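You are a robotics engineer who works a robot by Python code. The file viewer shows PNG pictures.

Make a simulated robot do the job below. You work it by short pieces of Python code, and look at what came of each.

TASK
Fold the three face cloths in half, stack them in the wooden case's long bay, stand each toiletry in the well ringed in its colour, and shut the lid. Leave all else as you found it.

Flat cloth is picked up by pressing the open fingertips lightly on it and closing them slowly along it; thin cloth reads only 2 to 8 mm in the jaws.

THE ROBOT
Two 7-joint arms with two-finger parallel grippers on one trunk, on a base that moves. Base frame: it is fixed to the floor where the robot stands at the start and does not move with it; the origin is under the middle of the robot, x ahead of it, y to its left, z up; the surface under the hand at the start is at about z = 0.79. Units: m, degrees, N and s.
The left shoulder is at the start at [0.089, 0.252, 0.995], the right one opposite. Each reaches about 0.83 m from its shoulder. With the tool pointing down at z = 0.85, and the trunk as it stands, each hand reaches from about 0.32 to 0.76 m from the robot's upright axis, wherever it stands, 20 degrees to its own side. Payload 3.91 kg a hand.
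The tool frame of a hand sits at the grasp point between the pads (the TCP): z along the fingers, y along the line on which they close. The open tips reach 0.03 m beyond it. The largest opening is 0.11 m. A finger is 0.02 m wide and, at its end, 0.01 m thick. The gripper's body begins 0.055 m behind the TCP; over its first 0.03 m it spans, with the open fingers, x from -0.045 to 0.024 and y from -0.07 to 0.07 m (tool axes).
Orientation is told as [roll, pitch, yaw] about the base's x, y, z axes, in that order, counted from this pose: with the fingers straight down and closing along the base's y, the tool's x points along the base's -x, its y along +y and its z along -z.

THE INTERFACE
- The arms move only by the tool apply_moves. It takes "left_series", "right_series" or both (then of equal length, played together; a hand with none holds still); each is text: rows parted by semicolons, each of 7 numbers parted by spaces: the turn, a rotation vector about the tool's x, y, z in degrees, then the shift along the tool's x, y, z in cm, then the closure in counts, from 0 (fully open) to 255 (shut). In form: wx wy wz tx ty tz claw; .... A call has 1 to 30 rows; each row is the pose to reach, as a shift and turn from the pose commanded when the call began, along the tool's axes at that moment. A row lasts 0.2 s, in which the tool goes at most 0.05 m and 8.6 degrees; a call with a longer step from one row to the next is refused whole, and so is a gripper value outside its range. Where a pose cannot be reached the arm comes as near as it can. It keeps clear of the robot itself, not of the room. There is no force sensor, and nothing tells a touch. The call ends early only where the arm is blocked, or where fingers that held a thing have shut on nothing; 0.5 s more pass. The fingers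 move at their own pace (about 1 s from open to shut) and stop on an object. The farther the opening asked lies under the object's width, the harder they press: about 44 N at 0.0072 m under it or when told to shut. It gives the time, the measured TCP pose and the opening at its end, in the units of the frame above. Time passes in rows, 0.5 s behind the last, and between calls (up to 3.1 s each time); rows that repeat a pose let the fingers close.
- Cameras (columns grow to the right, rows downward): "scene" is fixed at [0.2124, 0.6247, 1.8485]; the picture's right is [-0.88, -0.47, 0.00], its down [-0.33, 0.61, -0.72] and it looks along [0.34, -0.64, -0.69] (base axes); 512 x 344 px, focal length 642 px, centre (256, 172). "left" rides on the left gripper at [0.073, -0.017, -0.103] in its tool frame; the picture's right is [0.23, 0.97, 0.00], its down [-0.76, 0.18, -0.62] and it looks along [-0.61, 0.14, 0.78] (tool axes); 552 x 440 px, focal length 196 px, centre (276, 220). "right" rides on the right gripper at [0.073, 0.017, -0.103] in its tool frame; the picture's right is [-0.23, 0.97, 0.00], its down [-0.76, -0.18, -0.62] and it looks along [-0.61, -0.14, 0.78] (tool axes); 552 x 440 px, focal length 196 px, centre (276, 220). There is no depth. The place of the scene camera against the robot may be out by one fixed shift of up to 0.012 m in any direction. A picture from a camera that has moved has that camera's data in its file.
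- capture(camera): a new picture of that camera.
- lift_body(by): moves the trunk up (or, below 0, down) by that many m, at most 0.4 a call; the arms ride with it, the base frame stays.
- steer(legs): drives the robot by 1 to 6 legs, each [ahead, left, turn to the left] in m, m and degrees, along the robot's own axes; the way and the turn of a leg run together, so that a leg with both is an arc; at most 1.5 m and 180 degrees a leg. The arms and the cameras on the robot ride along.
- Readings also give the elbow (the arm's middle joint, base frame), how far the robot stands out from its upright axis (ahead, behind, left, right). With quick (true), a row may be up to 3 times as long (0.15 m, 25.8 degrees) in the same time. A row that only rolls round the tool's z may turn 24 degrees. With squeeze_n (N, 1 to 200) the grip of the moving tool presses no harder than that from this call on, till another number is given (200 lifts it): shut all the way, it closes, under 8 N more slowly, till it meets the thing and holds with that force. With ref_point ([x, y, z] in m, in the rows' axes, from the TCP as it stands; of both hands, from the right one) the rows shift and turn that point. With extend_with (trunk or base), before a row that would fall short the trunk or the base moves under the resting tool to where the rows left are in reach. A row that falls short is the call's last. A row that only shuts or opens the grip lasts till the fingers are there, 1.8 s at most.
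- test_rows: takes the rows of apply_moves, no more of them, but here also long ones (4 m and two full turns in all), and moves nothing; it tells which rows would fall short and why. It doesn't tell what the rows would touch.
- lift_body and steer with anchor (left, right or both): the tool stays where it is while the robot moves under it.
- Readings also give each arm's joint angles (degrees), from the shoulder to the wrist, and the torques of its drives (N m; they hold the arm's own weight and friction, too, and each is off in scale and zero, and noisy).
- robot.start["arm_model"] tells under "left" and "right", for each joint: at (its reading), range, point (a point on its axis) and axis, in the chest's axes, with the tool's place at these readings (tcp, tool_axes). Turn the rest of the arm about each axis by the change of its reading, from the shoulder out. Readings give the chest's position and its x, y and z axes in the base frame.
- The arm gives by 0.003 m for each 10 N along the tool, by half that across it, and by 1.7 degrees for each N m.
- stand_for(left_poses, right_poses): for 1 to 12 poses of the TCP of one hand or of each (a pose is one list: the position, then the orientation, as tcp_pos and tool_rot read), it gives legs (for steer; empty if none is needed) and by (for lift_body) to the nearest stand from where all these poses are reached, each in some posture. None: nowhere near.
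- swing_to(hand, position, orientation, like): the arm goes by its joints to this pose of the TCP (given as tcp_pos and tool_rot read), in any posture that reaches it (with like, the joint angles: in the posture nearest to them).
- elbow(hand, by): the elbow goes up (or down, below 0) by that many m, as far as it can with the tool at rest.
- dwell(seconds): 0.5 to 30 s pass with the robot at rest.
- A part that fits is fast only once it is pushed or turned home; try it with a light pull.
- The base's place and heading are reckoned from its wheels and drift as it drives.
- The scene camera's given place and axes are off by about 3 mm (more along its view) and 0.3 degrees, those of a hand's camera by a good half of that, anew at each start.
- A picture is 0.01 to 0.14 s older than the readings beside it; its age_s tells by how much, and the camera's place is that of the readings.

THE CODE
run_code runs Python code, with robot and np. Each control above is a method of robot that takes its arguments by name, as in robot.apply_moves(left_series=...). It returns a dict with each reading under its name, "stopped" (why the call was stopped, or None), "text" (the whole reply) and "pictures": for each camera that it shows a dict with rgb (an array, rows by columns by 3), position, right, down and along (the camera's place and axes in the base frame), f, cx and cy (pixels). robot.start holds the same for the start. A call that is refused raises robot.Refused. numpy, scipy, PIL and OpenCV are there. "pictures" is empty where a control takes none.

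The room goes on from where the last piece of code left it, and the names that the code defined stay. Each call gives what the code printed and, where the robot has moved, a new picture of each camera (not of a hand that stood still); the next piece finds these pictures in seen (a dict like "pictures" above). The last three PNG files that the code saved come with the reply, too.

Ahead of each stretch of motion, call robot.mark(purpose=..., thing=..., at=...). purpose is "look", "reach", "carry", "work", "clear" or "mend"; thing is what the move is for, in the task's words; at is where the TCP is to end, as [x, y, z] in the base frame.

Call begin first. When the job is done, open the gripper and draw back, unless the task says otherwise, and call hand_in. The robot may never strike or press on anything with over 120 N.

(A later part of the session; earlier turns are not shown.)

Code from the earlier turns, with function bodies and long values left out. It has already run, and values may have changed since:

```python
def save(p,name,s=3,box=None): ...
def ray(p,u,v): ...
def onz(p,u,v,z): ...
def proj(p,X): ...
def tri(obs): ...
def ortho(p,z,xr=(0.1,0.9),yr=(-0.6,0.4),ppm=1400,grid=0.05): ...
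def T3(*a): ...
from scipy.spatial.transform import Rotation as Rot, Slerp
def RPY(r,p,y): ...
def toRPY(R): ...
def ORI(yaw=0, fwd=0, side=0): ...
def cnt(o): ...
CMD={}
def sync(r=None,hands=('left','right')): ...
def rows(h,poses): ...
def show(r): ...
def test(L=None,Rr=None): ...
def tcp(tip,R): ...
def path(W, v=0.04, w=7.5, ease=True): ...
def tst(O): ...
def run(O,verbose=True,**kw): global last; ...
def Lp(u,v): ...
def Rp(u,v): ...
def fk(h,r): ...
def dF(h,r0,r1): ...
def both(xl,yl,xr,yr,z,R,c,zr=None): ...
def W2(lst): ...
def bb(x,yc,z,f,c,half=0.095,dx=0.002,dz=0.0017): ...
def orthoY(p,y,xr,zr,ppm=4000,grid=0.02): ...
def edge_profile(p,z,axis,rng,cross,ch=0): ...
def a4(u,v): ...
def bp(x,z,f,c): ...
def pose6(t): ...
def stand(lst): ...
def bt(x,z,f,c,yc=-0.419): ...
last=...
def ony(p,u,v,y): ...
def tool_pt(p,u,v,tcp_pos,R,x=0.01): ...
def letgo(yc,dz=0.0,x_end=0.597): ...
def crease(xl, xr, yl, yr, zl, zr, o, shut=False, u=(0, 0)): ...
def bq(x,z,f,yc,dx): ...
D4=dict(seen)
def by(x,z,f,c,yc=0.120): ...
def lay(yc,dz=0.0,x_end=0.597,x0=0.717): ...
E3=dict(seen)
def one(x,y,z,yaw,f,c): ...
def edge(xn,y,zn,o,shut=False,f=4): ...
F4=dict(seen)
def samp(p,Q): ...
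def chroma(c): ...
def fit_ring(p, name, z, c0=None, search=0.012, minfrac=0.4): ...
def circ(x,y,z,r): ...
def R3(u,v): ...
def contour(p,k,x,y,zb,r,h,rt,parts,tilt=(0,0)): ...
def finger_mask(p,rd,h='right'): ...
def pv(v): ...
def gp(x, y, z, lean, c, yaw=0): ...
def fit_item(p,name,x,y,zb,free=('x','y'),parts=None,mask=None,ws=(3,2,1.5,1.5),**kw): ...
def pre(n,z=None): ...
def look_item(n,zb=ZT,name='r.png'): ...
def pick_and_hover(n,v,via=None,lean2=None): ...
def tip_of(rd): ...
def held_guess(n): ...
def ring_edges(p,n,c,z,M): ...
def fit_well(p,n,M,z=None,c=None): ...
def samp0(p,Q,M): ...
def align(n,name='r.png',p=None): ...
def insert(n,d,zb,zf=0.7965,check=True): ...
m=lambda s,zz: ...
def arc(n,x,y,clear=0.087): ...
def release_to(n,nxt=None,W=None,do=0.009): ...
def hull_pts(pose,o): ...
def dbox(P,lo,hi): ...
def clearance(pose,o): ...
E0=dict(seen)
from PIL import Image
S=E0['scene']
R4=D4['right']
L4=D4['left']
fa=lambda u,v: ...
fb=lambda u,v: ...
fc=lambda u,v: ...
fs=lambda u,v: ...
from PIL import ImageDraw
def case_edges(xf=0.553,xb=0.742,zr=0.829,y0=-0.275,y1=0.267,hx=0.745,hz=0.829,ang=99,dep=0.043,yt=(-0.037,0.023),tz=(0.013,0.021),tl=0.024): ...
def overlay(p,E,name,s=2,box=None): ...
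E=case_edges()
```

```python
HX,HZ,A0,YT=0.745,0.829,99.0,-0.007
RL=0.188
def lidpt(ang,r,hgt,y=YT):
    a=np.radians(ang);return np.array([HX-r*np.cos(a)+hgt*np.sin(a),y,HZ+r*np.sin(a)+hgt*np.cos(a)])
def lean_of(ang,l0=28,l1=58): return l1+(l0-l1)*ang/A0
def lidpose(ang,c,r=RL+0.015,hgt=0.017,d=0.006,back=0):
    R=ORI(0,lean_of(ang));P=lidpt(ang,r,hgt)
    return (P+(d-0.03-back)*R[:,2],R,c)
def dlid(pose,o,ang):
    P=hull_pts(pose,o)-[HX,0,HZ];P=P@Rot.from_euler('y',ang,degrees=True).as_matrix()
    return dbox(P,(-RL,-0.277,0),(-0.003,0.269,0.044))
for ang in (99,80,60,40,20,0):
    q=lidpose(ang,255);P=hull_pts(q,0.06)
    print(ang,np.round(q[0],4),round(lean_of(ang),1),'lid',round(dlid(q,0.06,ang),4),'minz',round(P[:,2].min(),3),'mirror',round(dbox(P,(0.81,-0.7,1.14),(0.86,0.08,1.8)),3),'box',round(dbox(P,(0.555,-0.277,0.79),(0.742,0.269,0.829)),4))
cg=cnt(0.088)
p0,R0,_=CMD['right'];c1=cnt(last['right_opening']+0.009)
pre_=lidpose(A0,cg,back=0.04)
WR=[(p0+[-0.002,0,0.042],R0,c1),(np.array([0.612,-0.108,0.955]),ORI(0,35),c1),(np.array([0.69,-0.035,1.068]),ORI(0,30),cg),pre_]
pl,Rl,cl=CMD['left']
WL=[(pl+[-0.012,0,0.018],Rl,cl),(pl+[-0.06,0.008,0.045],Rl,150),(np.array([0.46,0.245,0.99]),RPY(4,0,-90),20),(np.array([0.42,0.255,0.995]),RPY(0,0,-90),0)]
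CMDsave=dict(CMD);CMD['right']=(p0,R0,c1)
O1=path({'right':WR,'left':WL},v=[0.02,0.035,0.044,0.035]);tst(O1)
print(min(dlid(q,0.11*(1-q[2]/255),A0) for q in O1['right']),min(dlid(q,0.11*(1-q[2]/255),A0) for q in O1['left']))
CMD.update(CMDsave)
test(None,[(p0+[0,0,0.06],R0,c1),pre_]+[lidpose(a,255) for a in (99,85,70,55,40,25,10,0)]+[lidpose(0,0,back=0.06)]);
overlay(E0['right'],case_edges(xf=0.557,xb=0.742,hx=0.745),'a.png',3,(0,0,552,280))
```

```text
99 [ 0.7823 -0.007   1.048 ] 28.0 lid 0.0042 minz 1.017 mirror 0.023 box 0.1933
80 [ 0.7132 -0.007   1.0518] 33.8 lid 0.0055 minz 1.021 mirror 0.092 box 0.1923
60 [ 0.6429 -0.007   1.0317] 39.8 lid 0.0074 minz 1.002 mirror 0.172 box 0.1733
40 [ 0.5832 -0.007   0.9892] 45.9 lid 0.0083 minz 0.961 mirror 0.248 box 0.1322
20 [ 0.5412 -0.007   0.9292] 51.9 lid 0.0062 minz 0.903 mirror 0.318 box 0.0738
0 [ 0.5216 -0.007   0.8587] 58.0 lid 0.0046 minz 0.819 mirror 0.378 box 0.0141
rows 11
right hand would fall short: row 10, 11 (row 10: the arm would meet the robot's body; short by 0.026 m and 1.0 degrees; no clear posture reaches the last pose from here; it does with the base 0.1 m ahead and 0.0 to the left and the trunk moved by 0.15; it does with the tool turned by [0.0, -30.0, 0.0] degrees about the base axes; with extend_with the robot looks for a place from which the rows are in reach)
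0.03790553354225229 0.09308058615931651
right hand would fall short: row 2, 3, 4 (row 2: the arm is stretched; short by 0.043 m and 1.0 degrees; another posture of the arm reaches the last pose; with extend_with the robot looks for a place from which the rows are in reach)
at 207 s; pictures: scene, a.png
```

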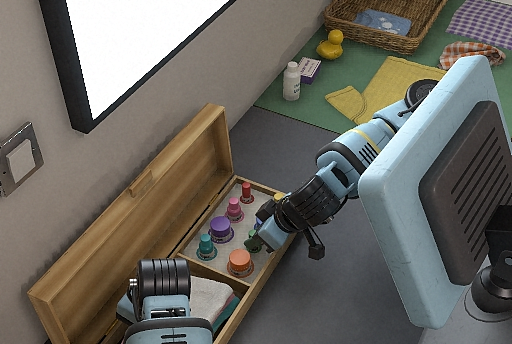

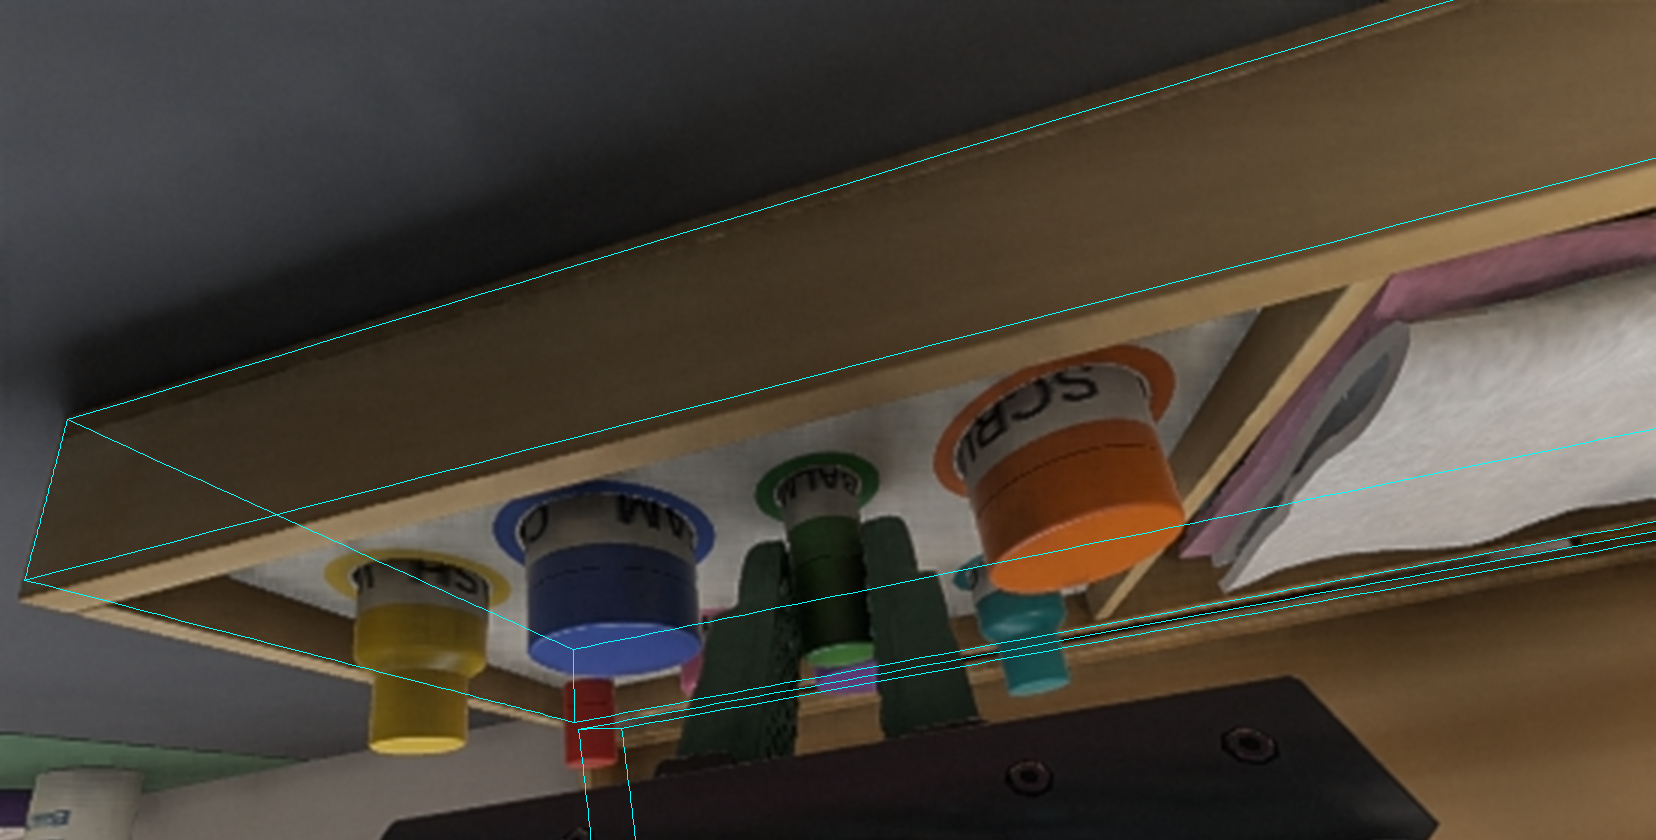

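```python
HZ=0.831
for l0,l1 in ((44,58),(48,58),(52,58)):
    lean_of=lambda ang,l0=l0,l1=l1: l1+(l0-l1)*ang/A0
    print(l0,[round(dlid(lidpose(a,255),0.06,a),4) for a in (99,80,60,40,20,0)])
    test(None,[(p0+[0,0,0.06],R0,c1),(np.array([0.66,-0.045,1.05]),ORI(0,l0),cg),lidpose(A0,cg,back=0.04)]+[lidpose(a,255) for a in (99,85,70,55,40,25,10,0)]+[lidpose(0,0,back=0.06)]);
print(robot.stand_for(right_poses=[list(lidpose(a,255)[0])+list(toRPY(lidpose(a,255)[1])) for a in (99,60,0)])['text'])
```

```text
44 [np.float64(0.0034), np.float64(0.0042), np.float64(0.006), np.float64(0.0086), np.float64(0.0066), np.float64(0.0046)]
every row is in reach
48 [np.float64(0.0033), np.float64(0.004), np.float64(0.0057), np.float64(0.0083), np.float64(0.0068), np.float64(0.0046)]
every row is in reach
52 [np.float64(0.0033), np.float64(0.0038), np.float64(0.0054), np.float64(0.0081), np.float64(0.0069), np.float64(0.0046)]
every row is in reach
legs: [[0.0, 0.075, 0.0], [0.0, 0.0, 15.0]]
by: 0.1
at 207 s; pictures: scene
```

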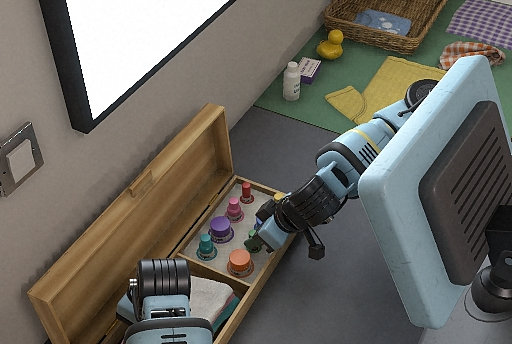

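```python
lean_of=lambda ang,l0=50,l1=58: l1+(l0-l1)*ang/A0
pre_=lidpose(A0,cg,back=0.04)
WR=[(p0+[-0.002,0,0.042],R0,c1),(np.array([0.608,-0.108,0.955]),ORI(0,38),c1),(np.array([0.672,-0.035,1.058]),ORI(0,47),cg),pre_]
CMD['right']=(p0,R0,c1)
O1=path({'right':WR,'left':WL},v=[0.02,0.035,0.044,0.03]);t1=tst(O1)
print('clear',min(dlid(q,0.11*(1-q[2]/255),A0) for q in O1['right']),min(dlid(q,0.11*(1-q[2]/255),A0) for q in O1['left']))
for q,l in zip(O1['right'],O1['left']): print(np.round(q[0],3),round(q[2]),np.round(l[0],3),round(l[2]))
g=lidpose(A0,cg)
t2=test(None,O1['right']+[g,(g[0]+[0.012,0,0],g[1],cg),g]+[lidpose(a,255) for a in np.linspace(99,0,12)])
print('left clear of sweep',[round(dlid(O1['left'][-1],0.11,a),3) for a in (60,40,20,0)])
CMD.update(CMDsave)
if 'every row' in t1['text'] and 'every row' in t2['text']:
    release_to('green')
    robot.mark(purpose="reach",thing="lid",at=list(np.round(g[0],3)))
    r=run(O1)
```

```text
rows 11
every row is in reach
clear 0.02953286814917513 0.09275302570135942
[ 0.598 -0.121  0.865] 192 [0.622 0.208 0.922] 185
[ 0.597 -0.121  0.884] 192 [0.617 0.208 0.93 ] 185
[ 0.597 -0.12   0.908] 192 [0.606 0.208 0.941] 179
[ 0.604 -0.112  0.941] 192 [0.576 0.213 0.958] 158
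[ 0.615 -0.099  0.975] 167 [0.545 0.22  0.97 ] 127
[ 0.633 -0.075  1.013] 125 [0.51 0.23 0.98] 89
[ 0.655 -0.05   1.045] 83 [0.479 0.24  0.987] 50
[ 0.677 -0.032  1.06 ] 51 [0.456 0.246 0.991] 18
[ 0.702 -0.019  1.066] 51 [0.438 0.251 0.993] 11
[ 0.73  -0.01   1.069] 51 [0.425 0.254 0.995] 4
[ 0.745 -0.007  1.07 ] 51 [0.42  0.255 0.995] 0
every row is in reach
left clear of sweep [np.float64(0.162), np.float64(0.118), np.float64(0.103), np.float64(0.116)]
right tcp [0.7449, -0.0071, 1.0705] err mm [ 0.4 -0.1  0.5] rot [0.3, -49.6, -0.3] open 0.0883 
   q [149.3, 1.3, -94.3, 53.4, -108.9, 70.7, -123.7] tau [22.37, 2.45, 4.81, -2.03, -0.59, -0.57, 0.01]
left tcp [0.4198, 0.2533, 0.9951] err mm [-0.2 -1.7  0.1] rot [-0.1, 0.3, -89.9] open 0.1087 
   q [147.0, 55.6, -79.0, 118.8, 115.1, -108.6, -21.1] tau [11.69, -3.65, 7.39, -2.57, 0.0, -0.07, -0.12]
at 210 s; pictures: scene, right, left
```

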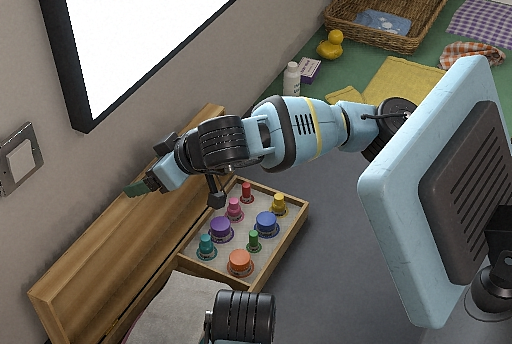

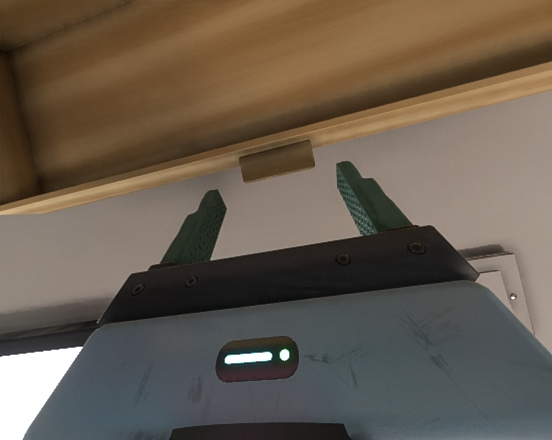

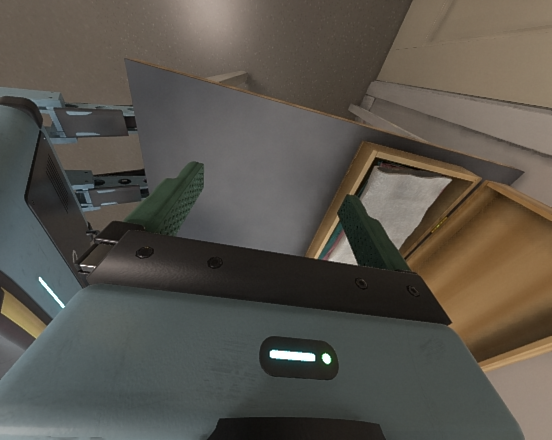

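```python
J1=dict(seen)
save(J1['scene'],'a.png',7,(150,165,320,344))
overlay(J1['right'],case_edges(xf=0.557,xb=0.742,hx=0.745,zr=0.831,hz=0.831),'b.png',6,(180,110,380,230))
save(J1['right'],'c.png',10,(225,125,335,195))
```

```text
at 210 s; pictures: a.png, b.png, c.png
```

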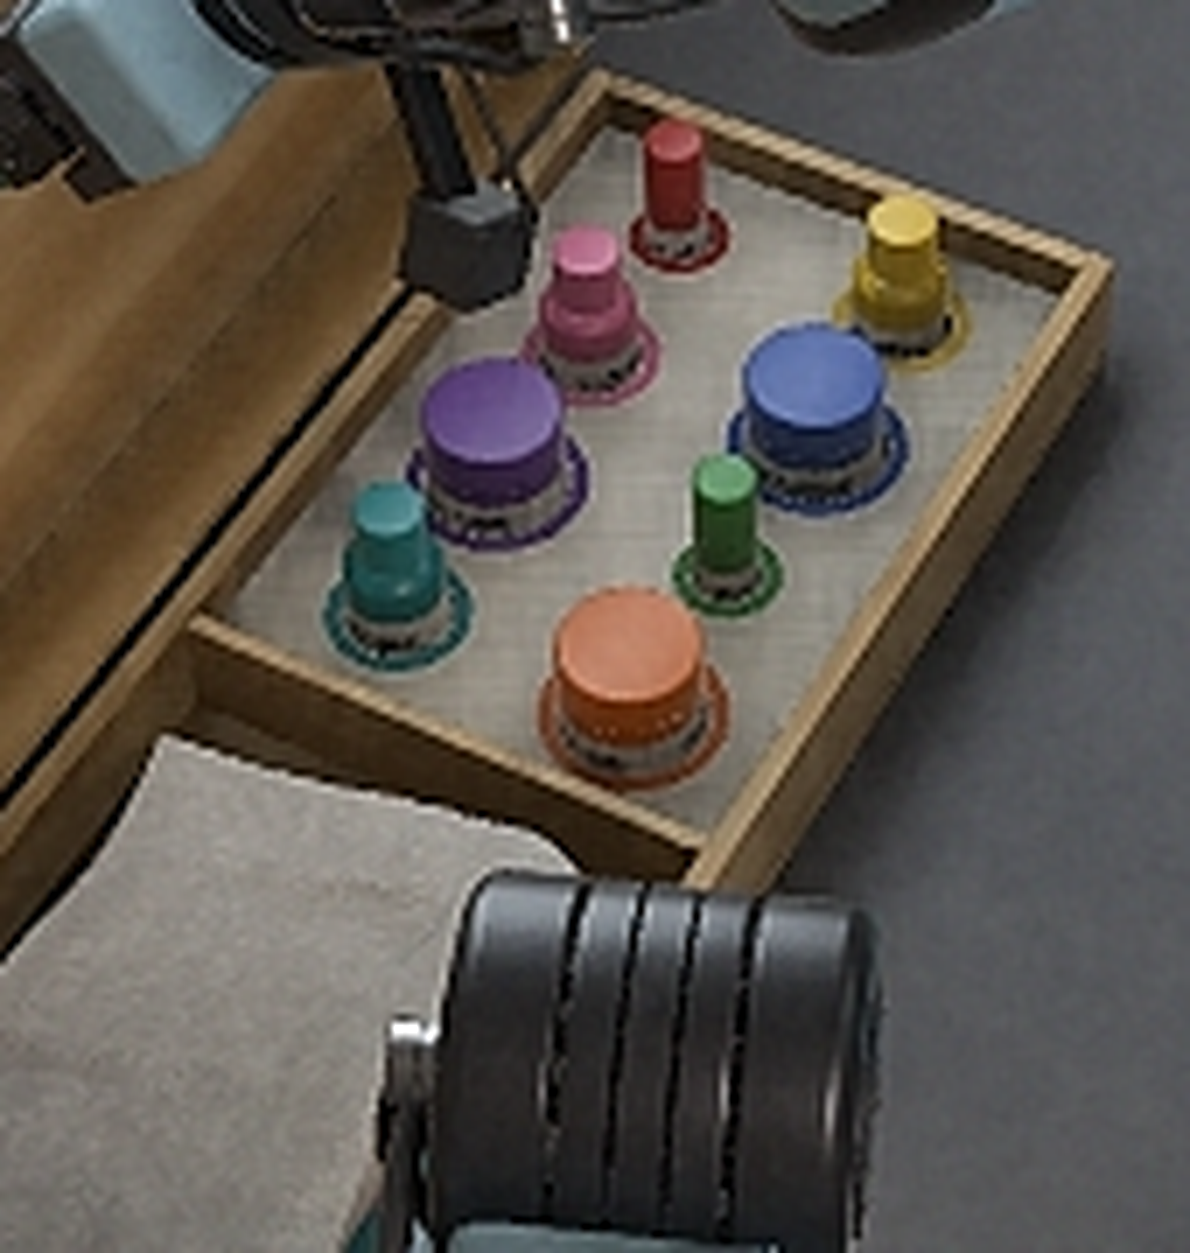

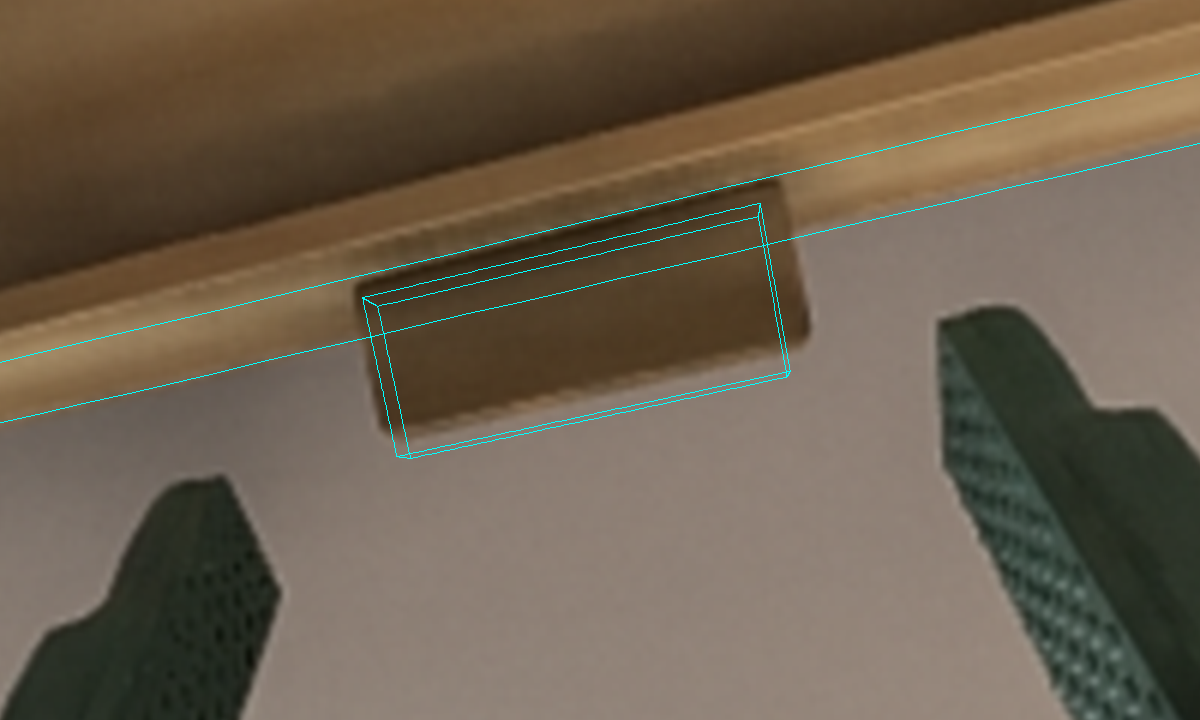

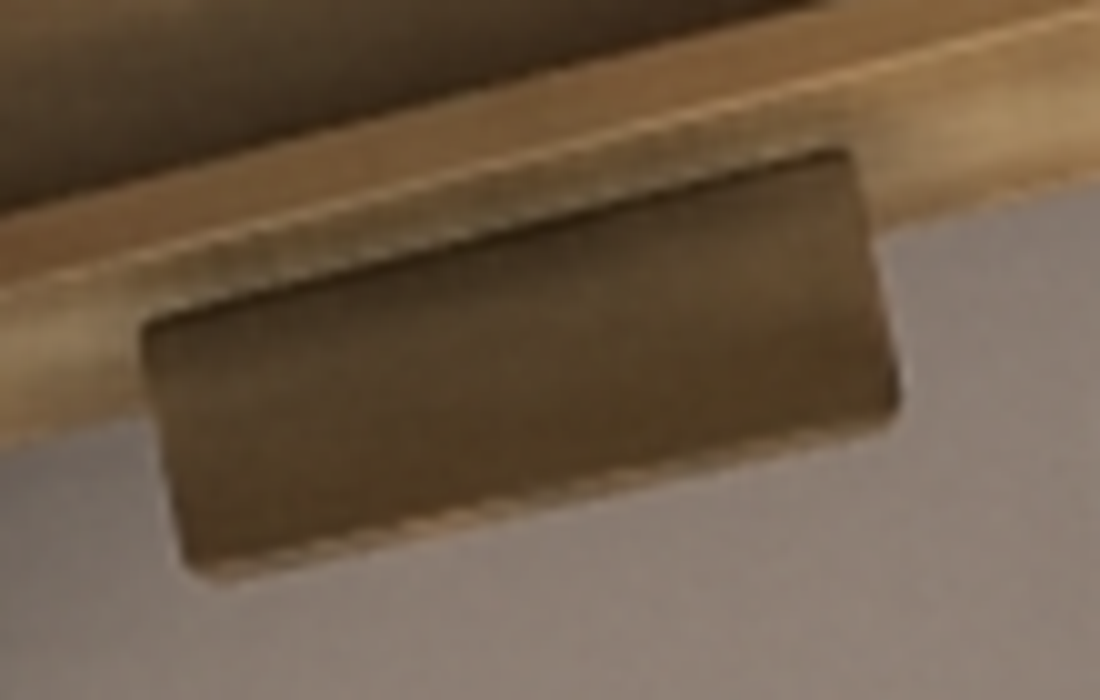

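```python
Jr=J1['right'];fj=lambda u,v:(225+u/10-0.5,125+v/10-0.5)
print(Jr['position'])
print('base L',tri([(Jr,*fj(850,148)),(S,*fb(392,690))]),tri([(Jr,*fj(850,148)),(R4,*fa(313,275))]))
print('top L',tri([(Jr,*fj(905,412)),(S,*fb(352,555))]),tri([(Jr,*fj(905,412)),(R4,*fa(738,355))]))
print('top R',tri([(Jr,*fj(190,580)),(S,*fb(652,235))]))
print('base R',tri([(Jr,*fj(138,325)),(S,*fb(690,365))]))
def onx(p,u,v,X):
    o,d=ray(p,u,v);return np.round(o+d*(X-o[0])/d[0],4)
for X in (0.78,0.785,0.79):
    print(X,[onx(Jr,*fj(*q),X).tolist() for q in ((850,148),(138,325),(905,412),(190,580))])
for X in (0.768,0.772,0.776): print('rim edge',X,onx(Jr,*fj(550,150),X),'inner',onx(Jr,*fj(550,66),X-0.001))
# finger tip check: told vs seen
Rr=RPY(*last['right_tool_rot']);pt=np.array(last['right_tcp_pos'])
for s in (-1,1):
    for xx in (-0.008,0.008): print(s,xx,np.round((proj(Jr,pt+Rr@[xx,s*0.0442,0.03])+0.5-[180,110])*6))
save(Jr,'a.png',6,(0,30,140,240))
```

```text
[0.6188 0.0097 1.0819]
base L (array([0.7809, 0.0249, 1.0155]), [0.0012, 0.0012]) (array([0.7727, 0.0249, 1.0183]), [0.0004, 0.0004])
top L (array([0.7825, 0.0256, 1.0373]), [0.001, 0.001]) (array([0.7747, 0.0254, 1.0392]), [0.0004, 0.0004])
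top R (array([ 0.7846, -0.0358,  1.0363]), [0.001, 0.001])
base R (array([ 0.7836, -0.037 ,  1.0138]), [0.0002, 0.0002])
0.78 [[0.78, 0.0256, 1.0149], [0.78, -0.0361, 1.0154], [0.78, 0.026, 1.0372], [0.78, -0.0354, 1.0381]]
0.785 [[0.785, 0.0261, 1.0128], [0.785, -0.0375, 1.0133], [0.785, 0.0265, 1.0359], [0.785, -0.0368, 1.0368]]
0.79 [[0.79, 0.0266, 1.0108], [0.79, -0.0389, 1.0113], [0.79, 0.027, 1.0345], [0.79, -0.0382, 1.0354]]
rim edge 0.768 [0.768  0.0021 1.0145] inner [0.767  0.0034 1.0086]
rim edge 0.772 [0.772  0.0019 1.0127] inner [0.771  0.0032 1.0066]
rim edge 0.776 [0.776  0.0017 1.0109] inner [0.775  0.003  1.0046]
-1 -0.008 [282. 585.]
-1 0.008 [235. 486.]
1 -0.008 [932. 455.]
1 0.008 [926. 338.]
at 210 s; pictures: a.png
```

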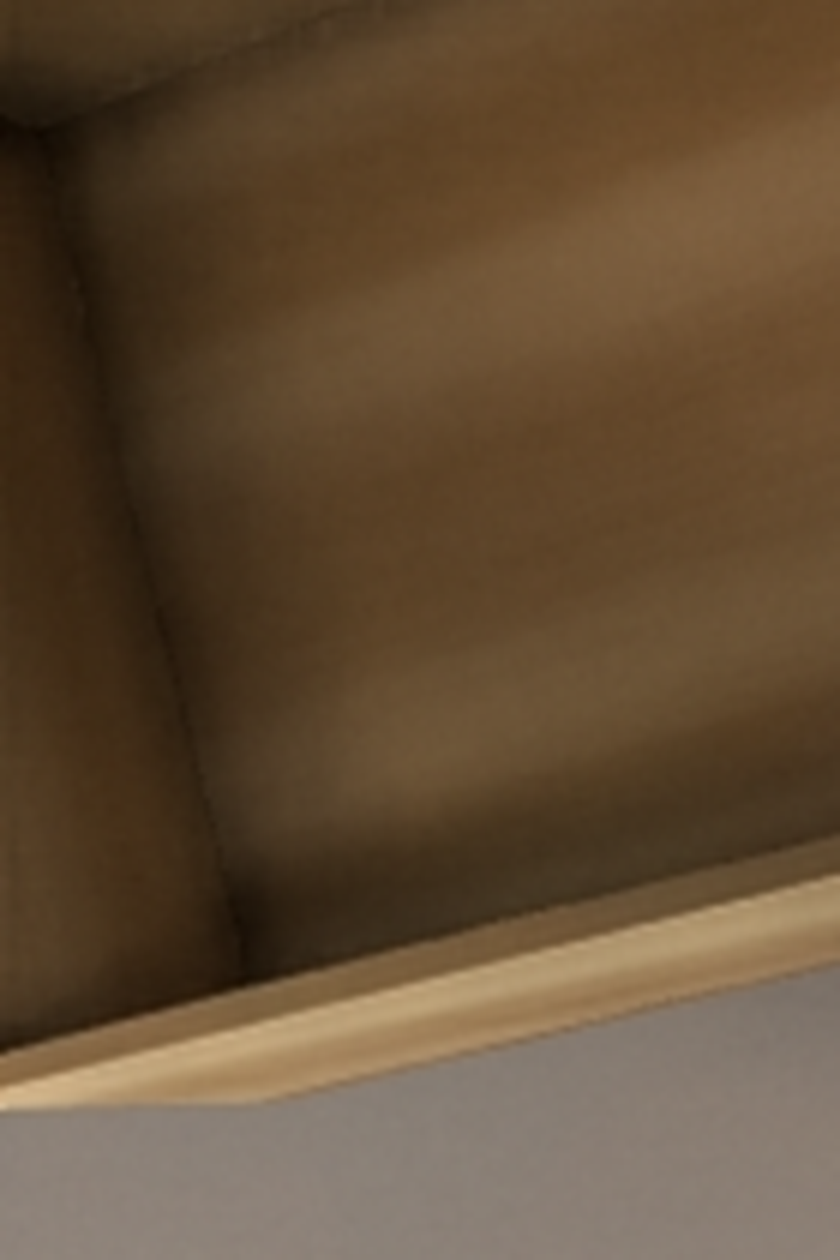

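```python
fk_=lambda u,v:(u/6-0.5,30+v/6-0.5)
for Y in (-0.272,-0.275,-0.278):
    print(Y,'outer top corner',np.round(ony(Jr,*fk_(265,1105),Y),4),'inner rim corner',np.round(ony(Jr,*fk_(245,982),Y+0.008),4))
print(tri([(Jr,*fk_(265,1105)),(S,*fs(835,92))]))
print(tri([(Jr,*fk_(245,982)),(S,*fs(885,130))]))
Er=E0['right']
print('box front right corner',[np.round(onz(Er,20/3-0.5,598/3-0.5,z),4) for z in (0.829,0.831,0.833)], np.round(onz(Er,66/3-0.5,420/3-0.5,0.7905),4), tri([(Er,20/3-0.5,598/3-0.5),(J1['scene'],150+1115/7-0.5,165+258/7-0.5)]))
print('box rear right corner scene',[np.round(onz(J1['scene'],150+600/7-0.5,165+68/7-0.5,z),4) for z in (0.829,0.831)],'front',[np.round(onz(J1['scene'],150+1115/7-0.5,165+258/7-0.5,z),4) for z in (0.829,0.831)])
```

```text
-0.272 outer top corner [ 0.796  -0.272   1.0198] inner rim corner [ 0.7904 -0.264   0.9989]
-0.275 outer top corner [ 0.7979 -0.275   1.0191] inner rim corner [ 0.7923 -0.267   0.998 ]
-0.278 outer top corner [ 0.7998 -0.278   1.0184] inner rim corner [ 0.7941 -0.27    0.9971]
(array([ 0.8026, -0.2754,  1.0187]), [0.0038, 0.0038])
(array([ 0.7891, -0.2781,  0.996 ]), [0.0086, 0.0086])
box front right corner [array([ 0.5615, -0.2848,  0.829 ]), array([ 0.5592, -0.2797,  0.831 ]), array([ 0.5569, -0.2746,  0.833 ])] [ 0.557  -0.2753  0.7905] (array([ 0.5636, -0.2832,  0.829 ]), [0.0026, 0.0026])
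box rear right corner scene [array([ 0.7496, -0.2803,  0.829 ]), array([ 0.7485, -0.2785,  0.831 ])] front [array([ 0.5659, -0.2819,  0.829 ]), array([ 0.5652, -0.2801,  0.831 ])]
at 210 s; pictures: none, as the robot has not moved
```

```python
import itertools
def boxE(x,y,z,f):
    E=[]
    for i,j,k in itertools.product((0,1),repeat=3):
        a=np.array([x[i],y[j],z[k]],float)
        for ax,lo in enumerate((i,j,k)):
            if lo==0:
                b=a.copy();b[ax]=(x,y,z)[ax][1];E.append((f(a),f(b)))
    return E
o=last['right_opening']
def fingersE(off):
    f=lambda a:pt+Rr@a+off
    return sum([boxE((-.01,.01),(s*o/2,s*(o/2+.009)),(0.0,.03),f)+boxE((-.01,.01),(s*o/2,s*(o/2+.013)),(-.055,0),f) for s in(-1,1)],[])
overlay(J1['scene'],fingersE(np.zeros(3)),'a.png',14,(110,150,190,215))
overlay(J1['scene'],fingersE(np.array([0.008,-0.004,0])),'b.png',14,(110,150,190,215))
save(J1['scene'],'c.png',14,(110,150,190,215))
```

```text
at 210 s; pictures: a.png, b.png, c.png
```

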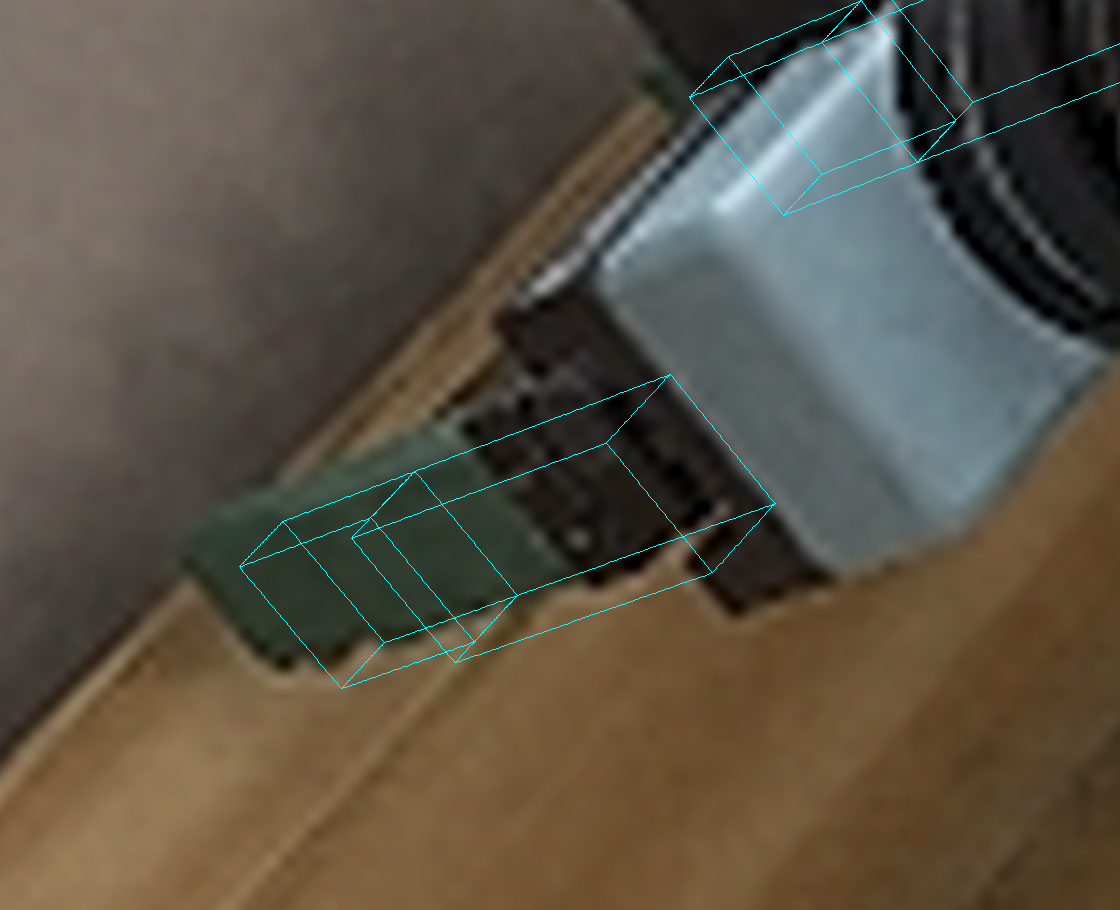

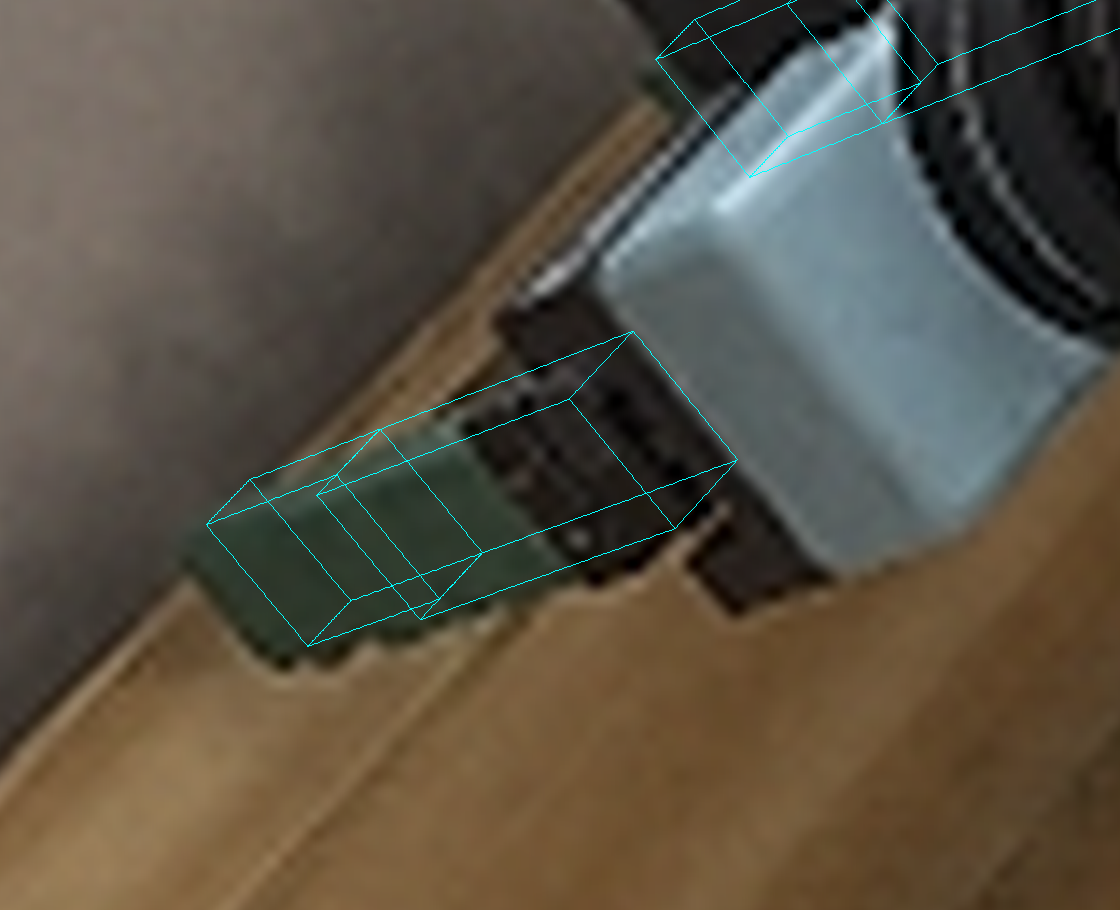

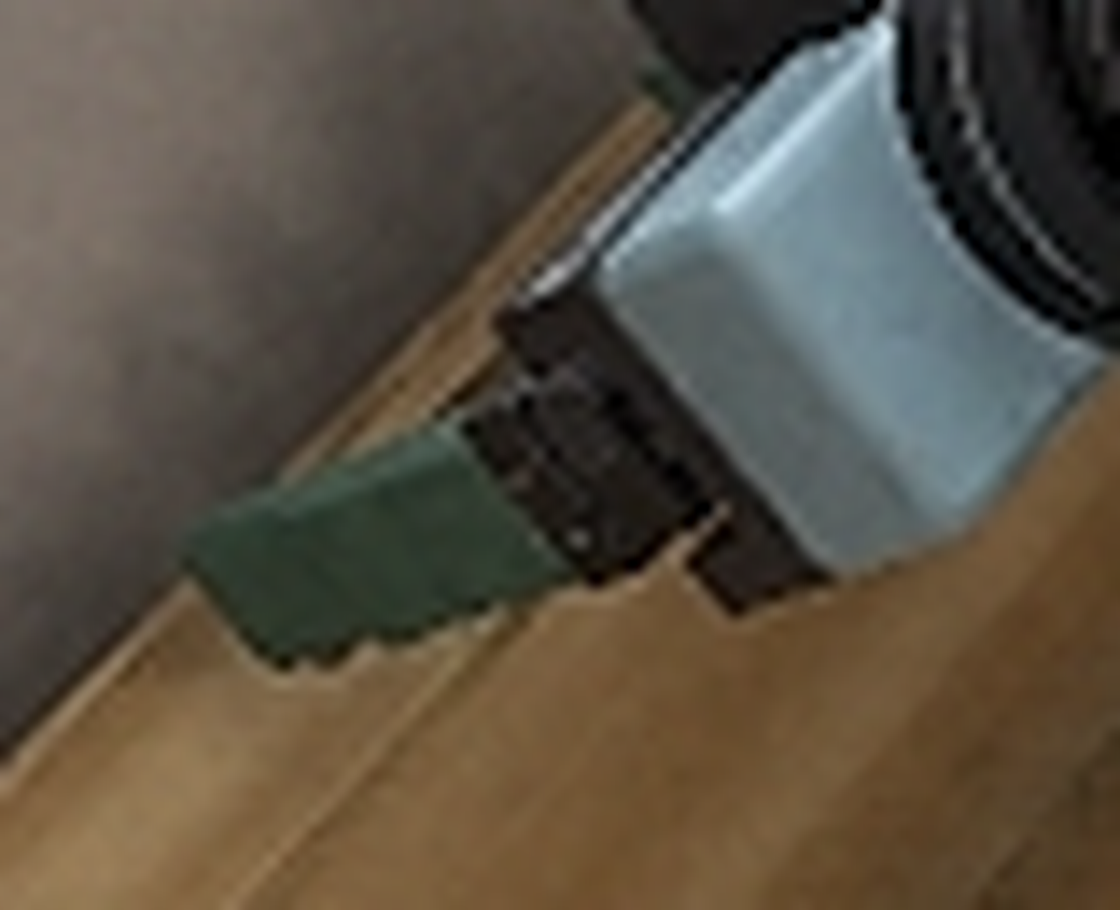

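```python
cs=lambda uv:(uv[0]+4.4,uv[1]+0.7)
B=[]
for nm,a,b in (('base L',(850,148),(392,690)),('top L',(905,412),(352,555)),('top R',(190,580),(652,235)),('base R',(138,325),(690,365))):
    X=tri([(Jr,*fj(*a)),(S,*cs(fb(*b)))]);B.append(X[0]);print(nm,X)
print('outer corner R',tri([(Jr,*fk_(265,1105)),(S,*cs(fs(835,92)))]))
print('tab back top L',np.round(onz(S,*cs(fb(295,535)),B[1][2]),4))
for z in (1.017,1.02): print(z,'rim corners',np.round(onz(S,*cs(fs(897,108)),z),4),np.round(onz(S,*cs(fs(192,890)),z),4),'outer',np.round(onz(S,*cs(fs(835,92)),z-0.003),4),np.round(onz(S,*cs(fs(110,852)),z-0.003),4))
for z in (0.829,0.832): print(z,'box rear R',np.round(onz(S,*cs((150+600/7-0.5,165+68/7-0.5)),z),4),'front R',np.round(onz(S,*cs((150+1115/7-0.5,165+258/7-0.5)),z),4),'lid rear R',np.round(onz(S,*cs(fs(935,372)),z),4))
for ang in (94,95,96):
    overlay(Jr,case_edges(xf=0.557,xb=0.742,hx=0.745,zr=0.831,hz=0.831,ang=ang,dep=0.040,yt=(-0.035,0.025),tl=0.022),'%s.png'%'abc'[ang-94],3,(0,60,552,240))
```

```text
base L (array([0.7711, 0.0244, 1.0191]), [0.0005, 0.0005])
top L (array([0.7731, 0.0248, 1.0397]), [0.0007, 0.0007])
top R (array([ 0.7734, -0.0336,  1.04  ]), [0.0001, 0.0001])
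base R (array([ 0.7713, -0.034 ,  1.0193]), [0.0005, 0.0005])
outer corner R (array([ 0.7969, -0.275 ,  1.0192]), [0.0008, 0.0008])
tab back top L [0.781  0.0244 1.0397]
1.017 rim corners [ 0.7623 -0.2814  1.017 ] [0.7599 0.2675 1.017 ] outer [ 0.7999 -0.281   1.014 ] [0.8021 0.2676 1.014 ]
1.02 rim corners [ 0.7603 -0.2781  1.02  ] [0.7579 0.2688 1.02  ] outer [ 0.7978 -0.2778  1.017 ] [0.8    0.2689 1.017 ]
0.829 box rear R [ 0.7396 -0.283   0.829 ] front R [ 0.5565 -0.2845  0.829 ] lid rear R [ 0.7463 -0.2858  0.829 ]
0.832 box rear R [ 0.7381 -0.2804  0.832 ] front R [ 0.5555 -0.2818  0.832 ] lid rear R [ 0.7448 -0.2831  0.832 ]
at 210 s; pictures: a.png, b.png, c.png
```

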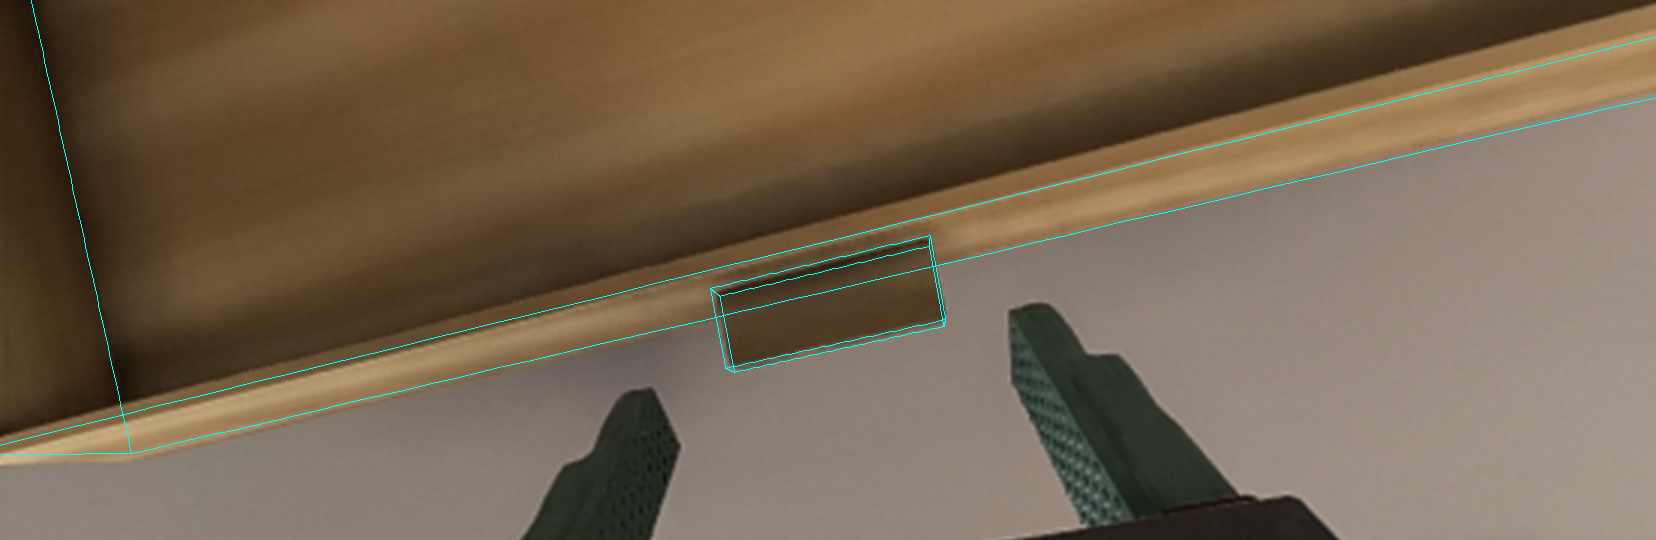

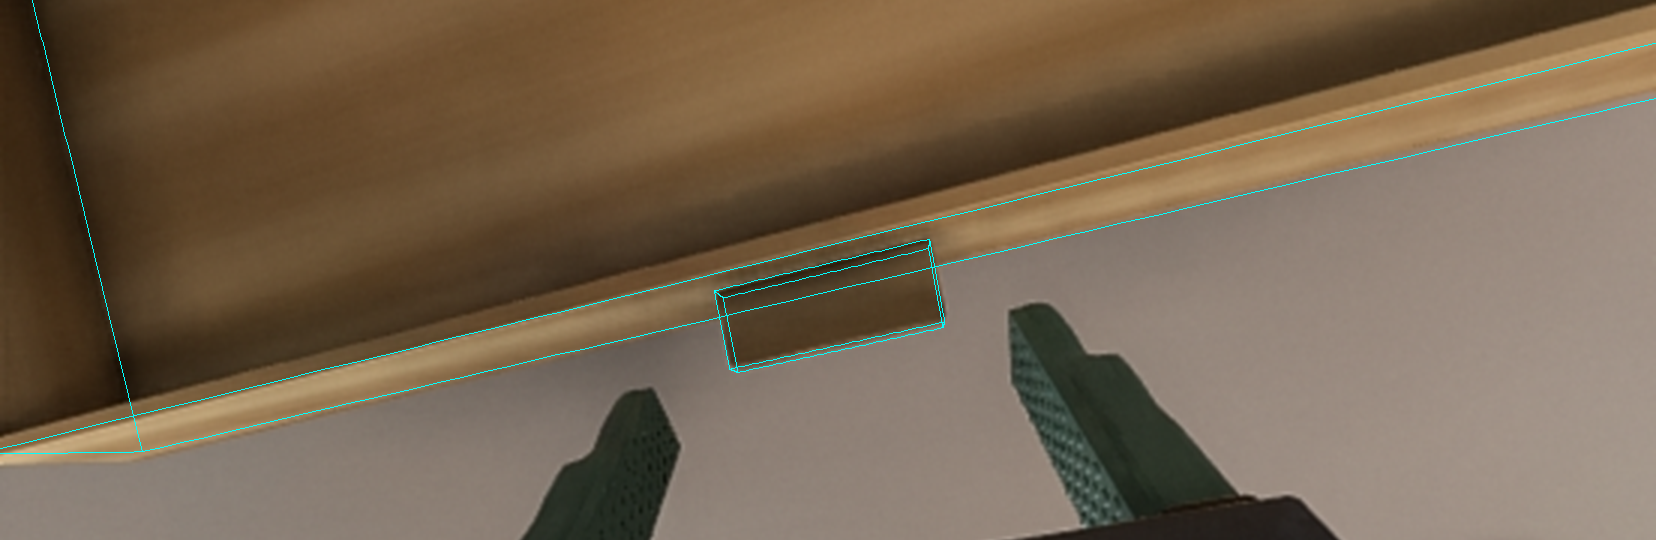

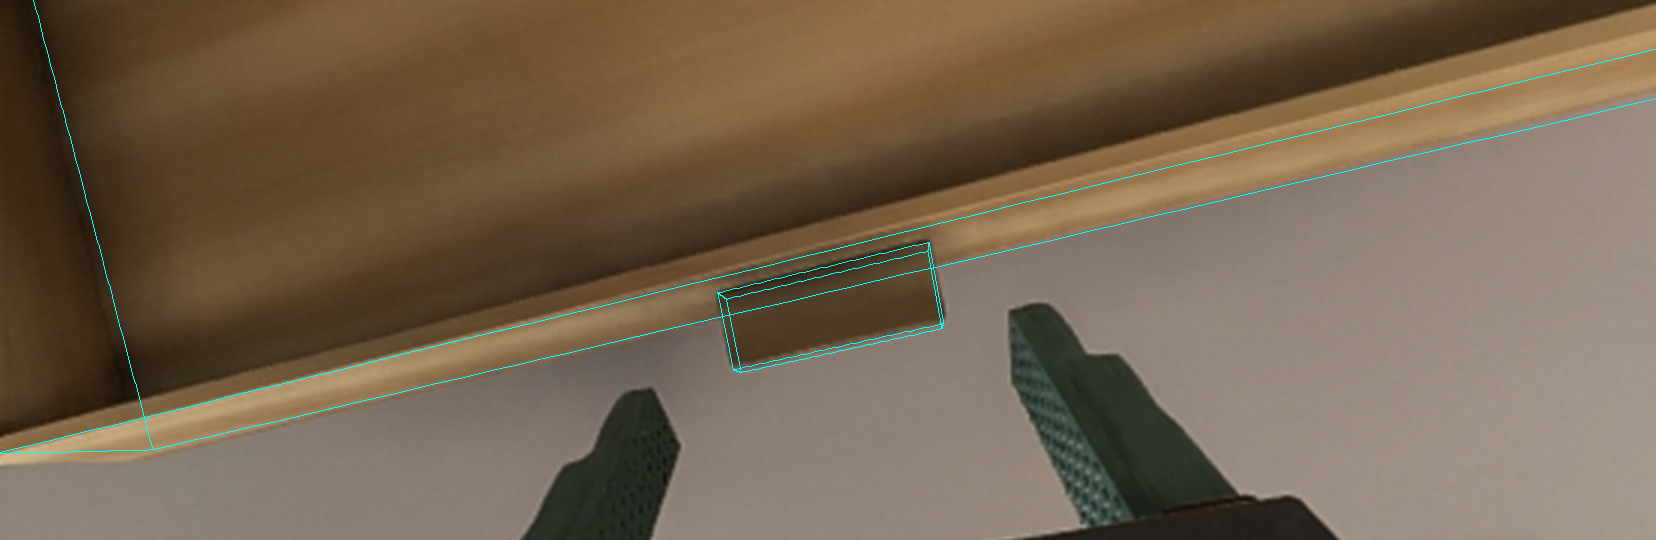

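```python
HX,HZ,A0,YT,RL=0.742,0.832,95.0,-0.0048,0.187
def lidpose(ang,c,r=0.2015,hgt=0.018,d=0.0065,back=0):
    R=ORI(0,lean_of(ang));P=lidpt(ang,r,hgt,YT)
    return (P+(d-0.03-back)*R[:,2],R,c)
g=lidpose(A0,cnt(0.078));print(g[0],[round(dlid(lidpose(a,255),0.06,a),4) for a in (95,80,60,40,20,0)])
O=path({'right':[lidpose(A0,cnt(0.084),back=0.015),g]},v=[0.012,0.008]);t=tst(O)
test(None,O['right']+[lidpose(a,255) for a in np.linspace(95,-1,16)])
if 'every row' in t['text']:
    robot.mark(purpose="reach",thing="lid",at=list(np.round(g[0],3)))
    O['right'].append((g[0],g[1],255))
    rg=run(O,squeeze_n=20)
```

```text
[ 0.7595 -0.0048  1.0463] [np.float64(0.0026), np.float64(0.003), np.float64(0.0046), np.float64(0.0072), np.float64(0.0058), np.float64(0.0037)]
rows 5
every row is in reach
every row is in reach
right tcp [0.76, -0.0044, 1.0464] err mm [0.5 0.4 0.1] rot [0.3, -49.8, -0.3] open 0.06 
   q [146.7, -0.3, -95.3, 50.2, -110.1, 67.9, -124.3] tau [22.52, 2.02, 4.85, -2.26, -0.53, -0.52, -0.02]
at 213 s; pictures: scene, right
```

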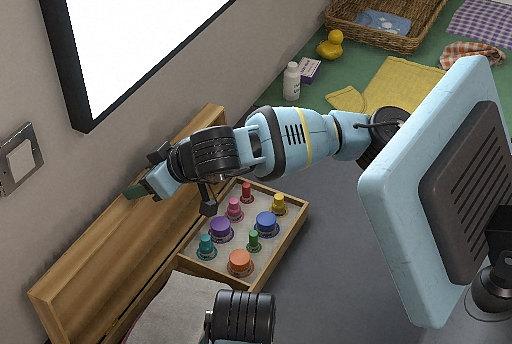

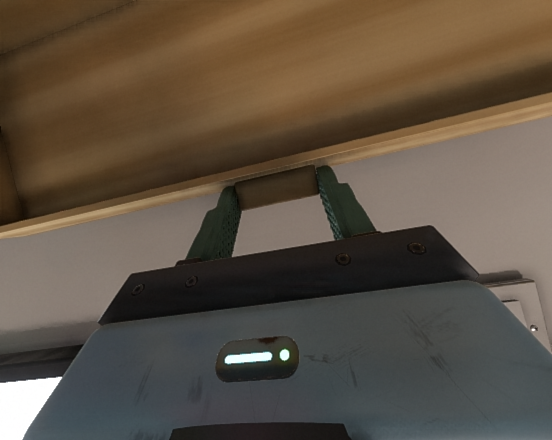

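```python
J2=dict(seen)
angs=[93.5,90,85,79,72,65,58,51,45,41,39]
O={'right':[lidpose(a,255) for a in angs]}
robot.mark(purpose="work",thing="lid",at=list(np.round(lidpose(0,255)[0],3)))
r1=run(O);print(dF('right',rg,r1))
```

```text
right tcp [0.5772, -0.0039, 0.9871] err mm [-0.3  0.9  0.7] rot [0.1, -54.8, 0.1] open 0.0599 
   q [152.1, 14.9, -99.5, 108.1, -121.9, 83.2, -82.9] tau [17.39, 3.06, 6.12, -4.0, -0.61, 0.82, 0.05]
[-7.168  -1.7814  5.0058]
at 216 s; pictures: scene, right
```

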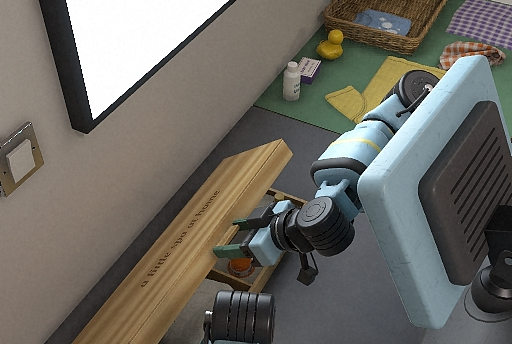

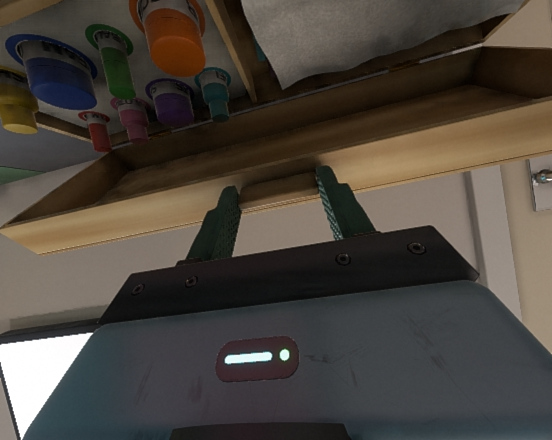

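```python
J3=dict(seen);J3['left']=robot.capture(camera='left')['pictures']['left']
overlay(J3['right'],case_edges(xf=0.555,xb=0.739,hx=0.742,zr=0.832,hz=0.832,ang=39,dep=0.040,yt=(-0.035,0.025),tz=(0.014,0.022),tl=0.021),'a.png',3,(0,0,552,270))
save(J3['left'],'b.png',5,(290,110,552,320))
print(J3['right']['position'])
```

```text
[0.4506 0.0122 0.9871]
at 216 s; pictures: a.png, b.png
```

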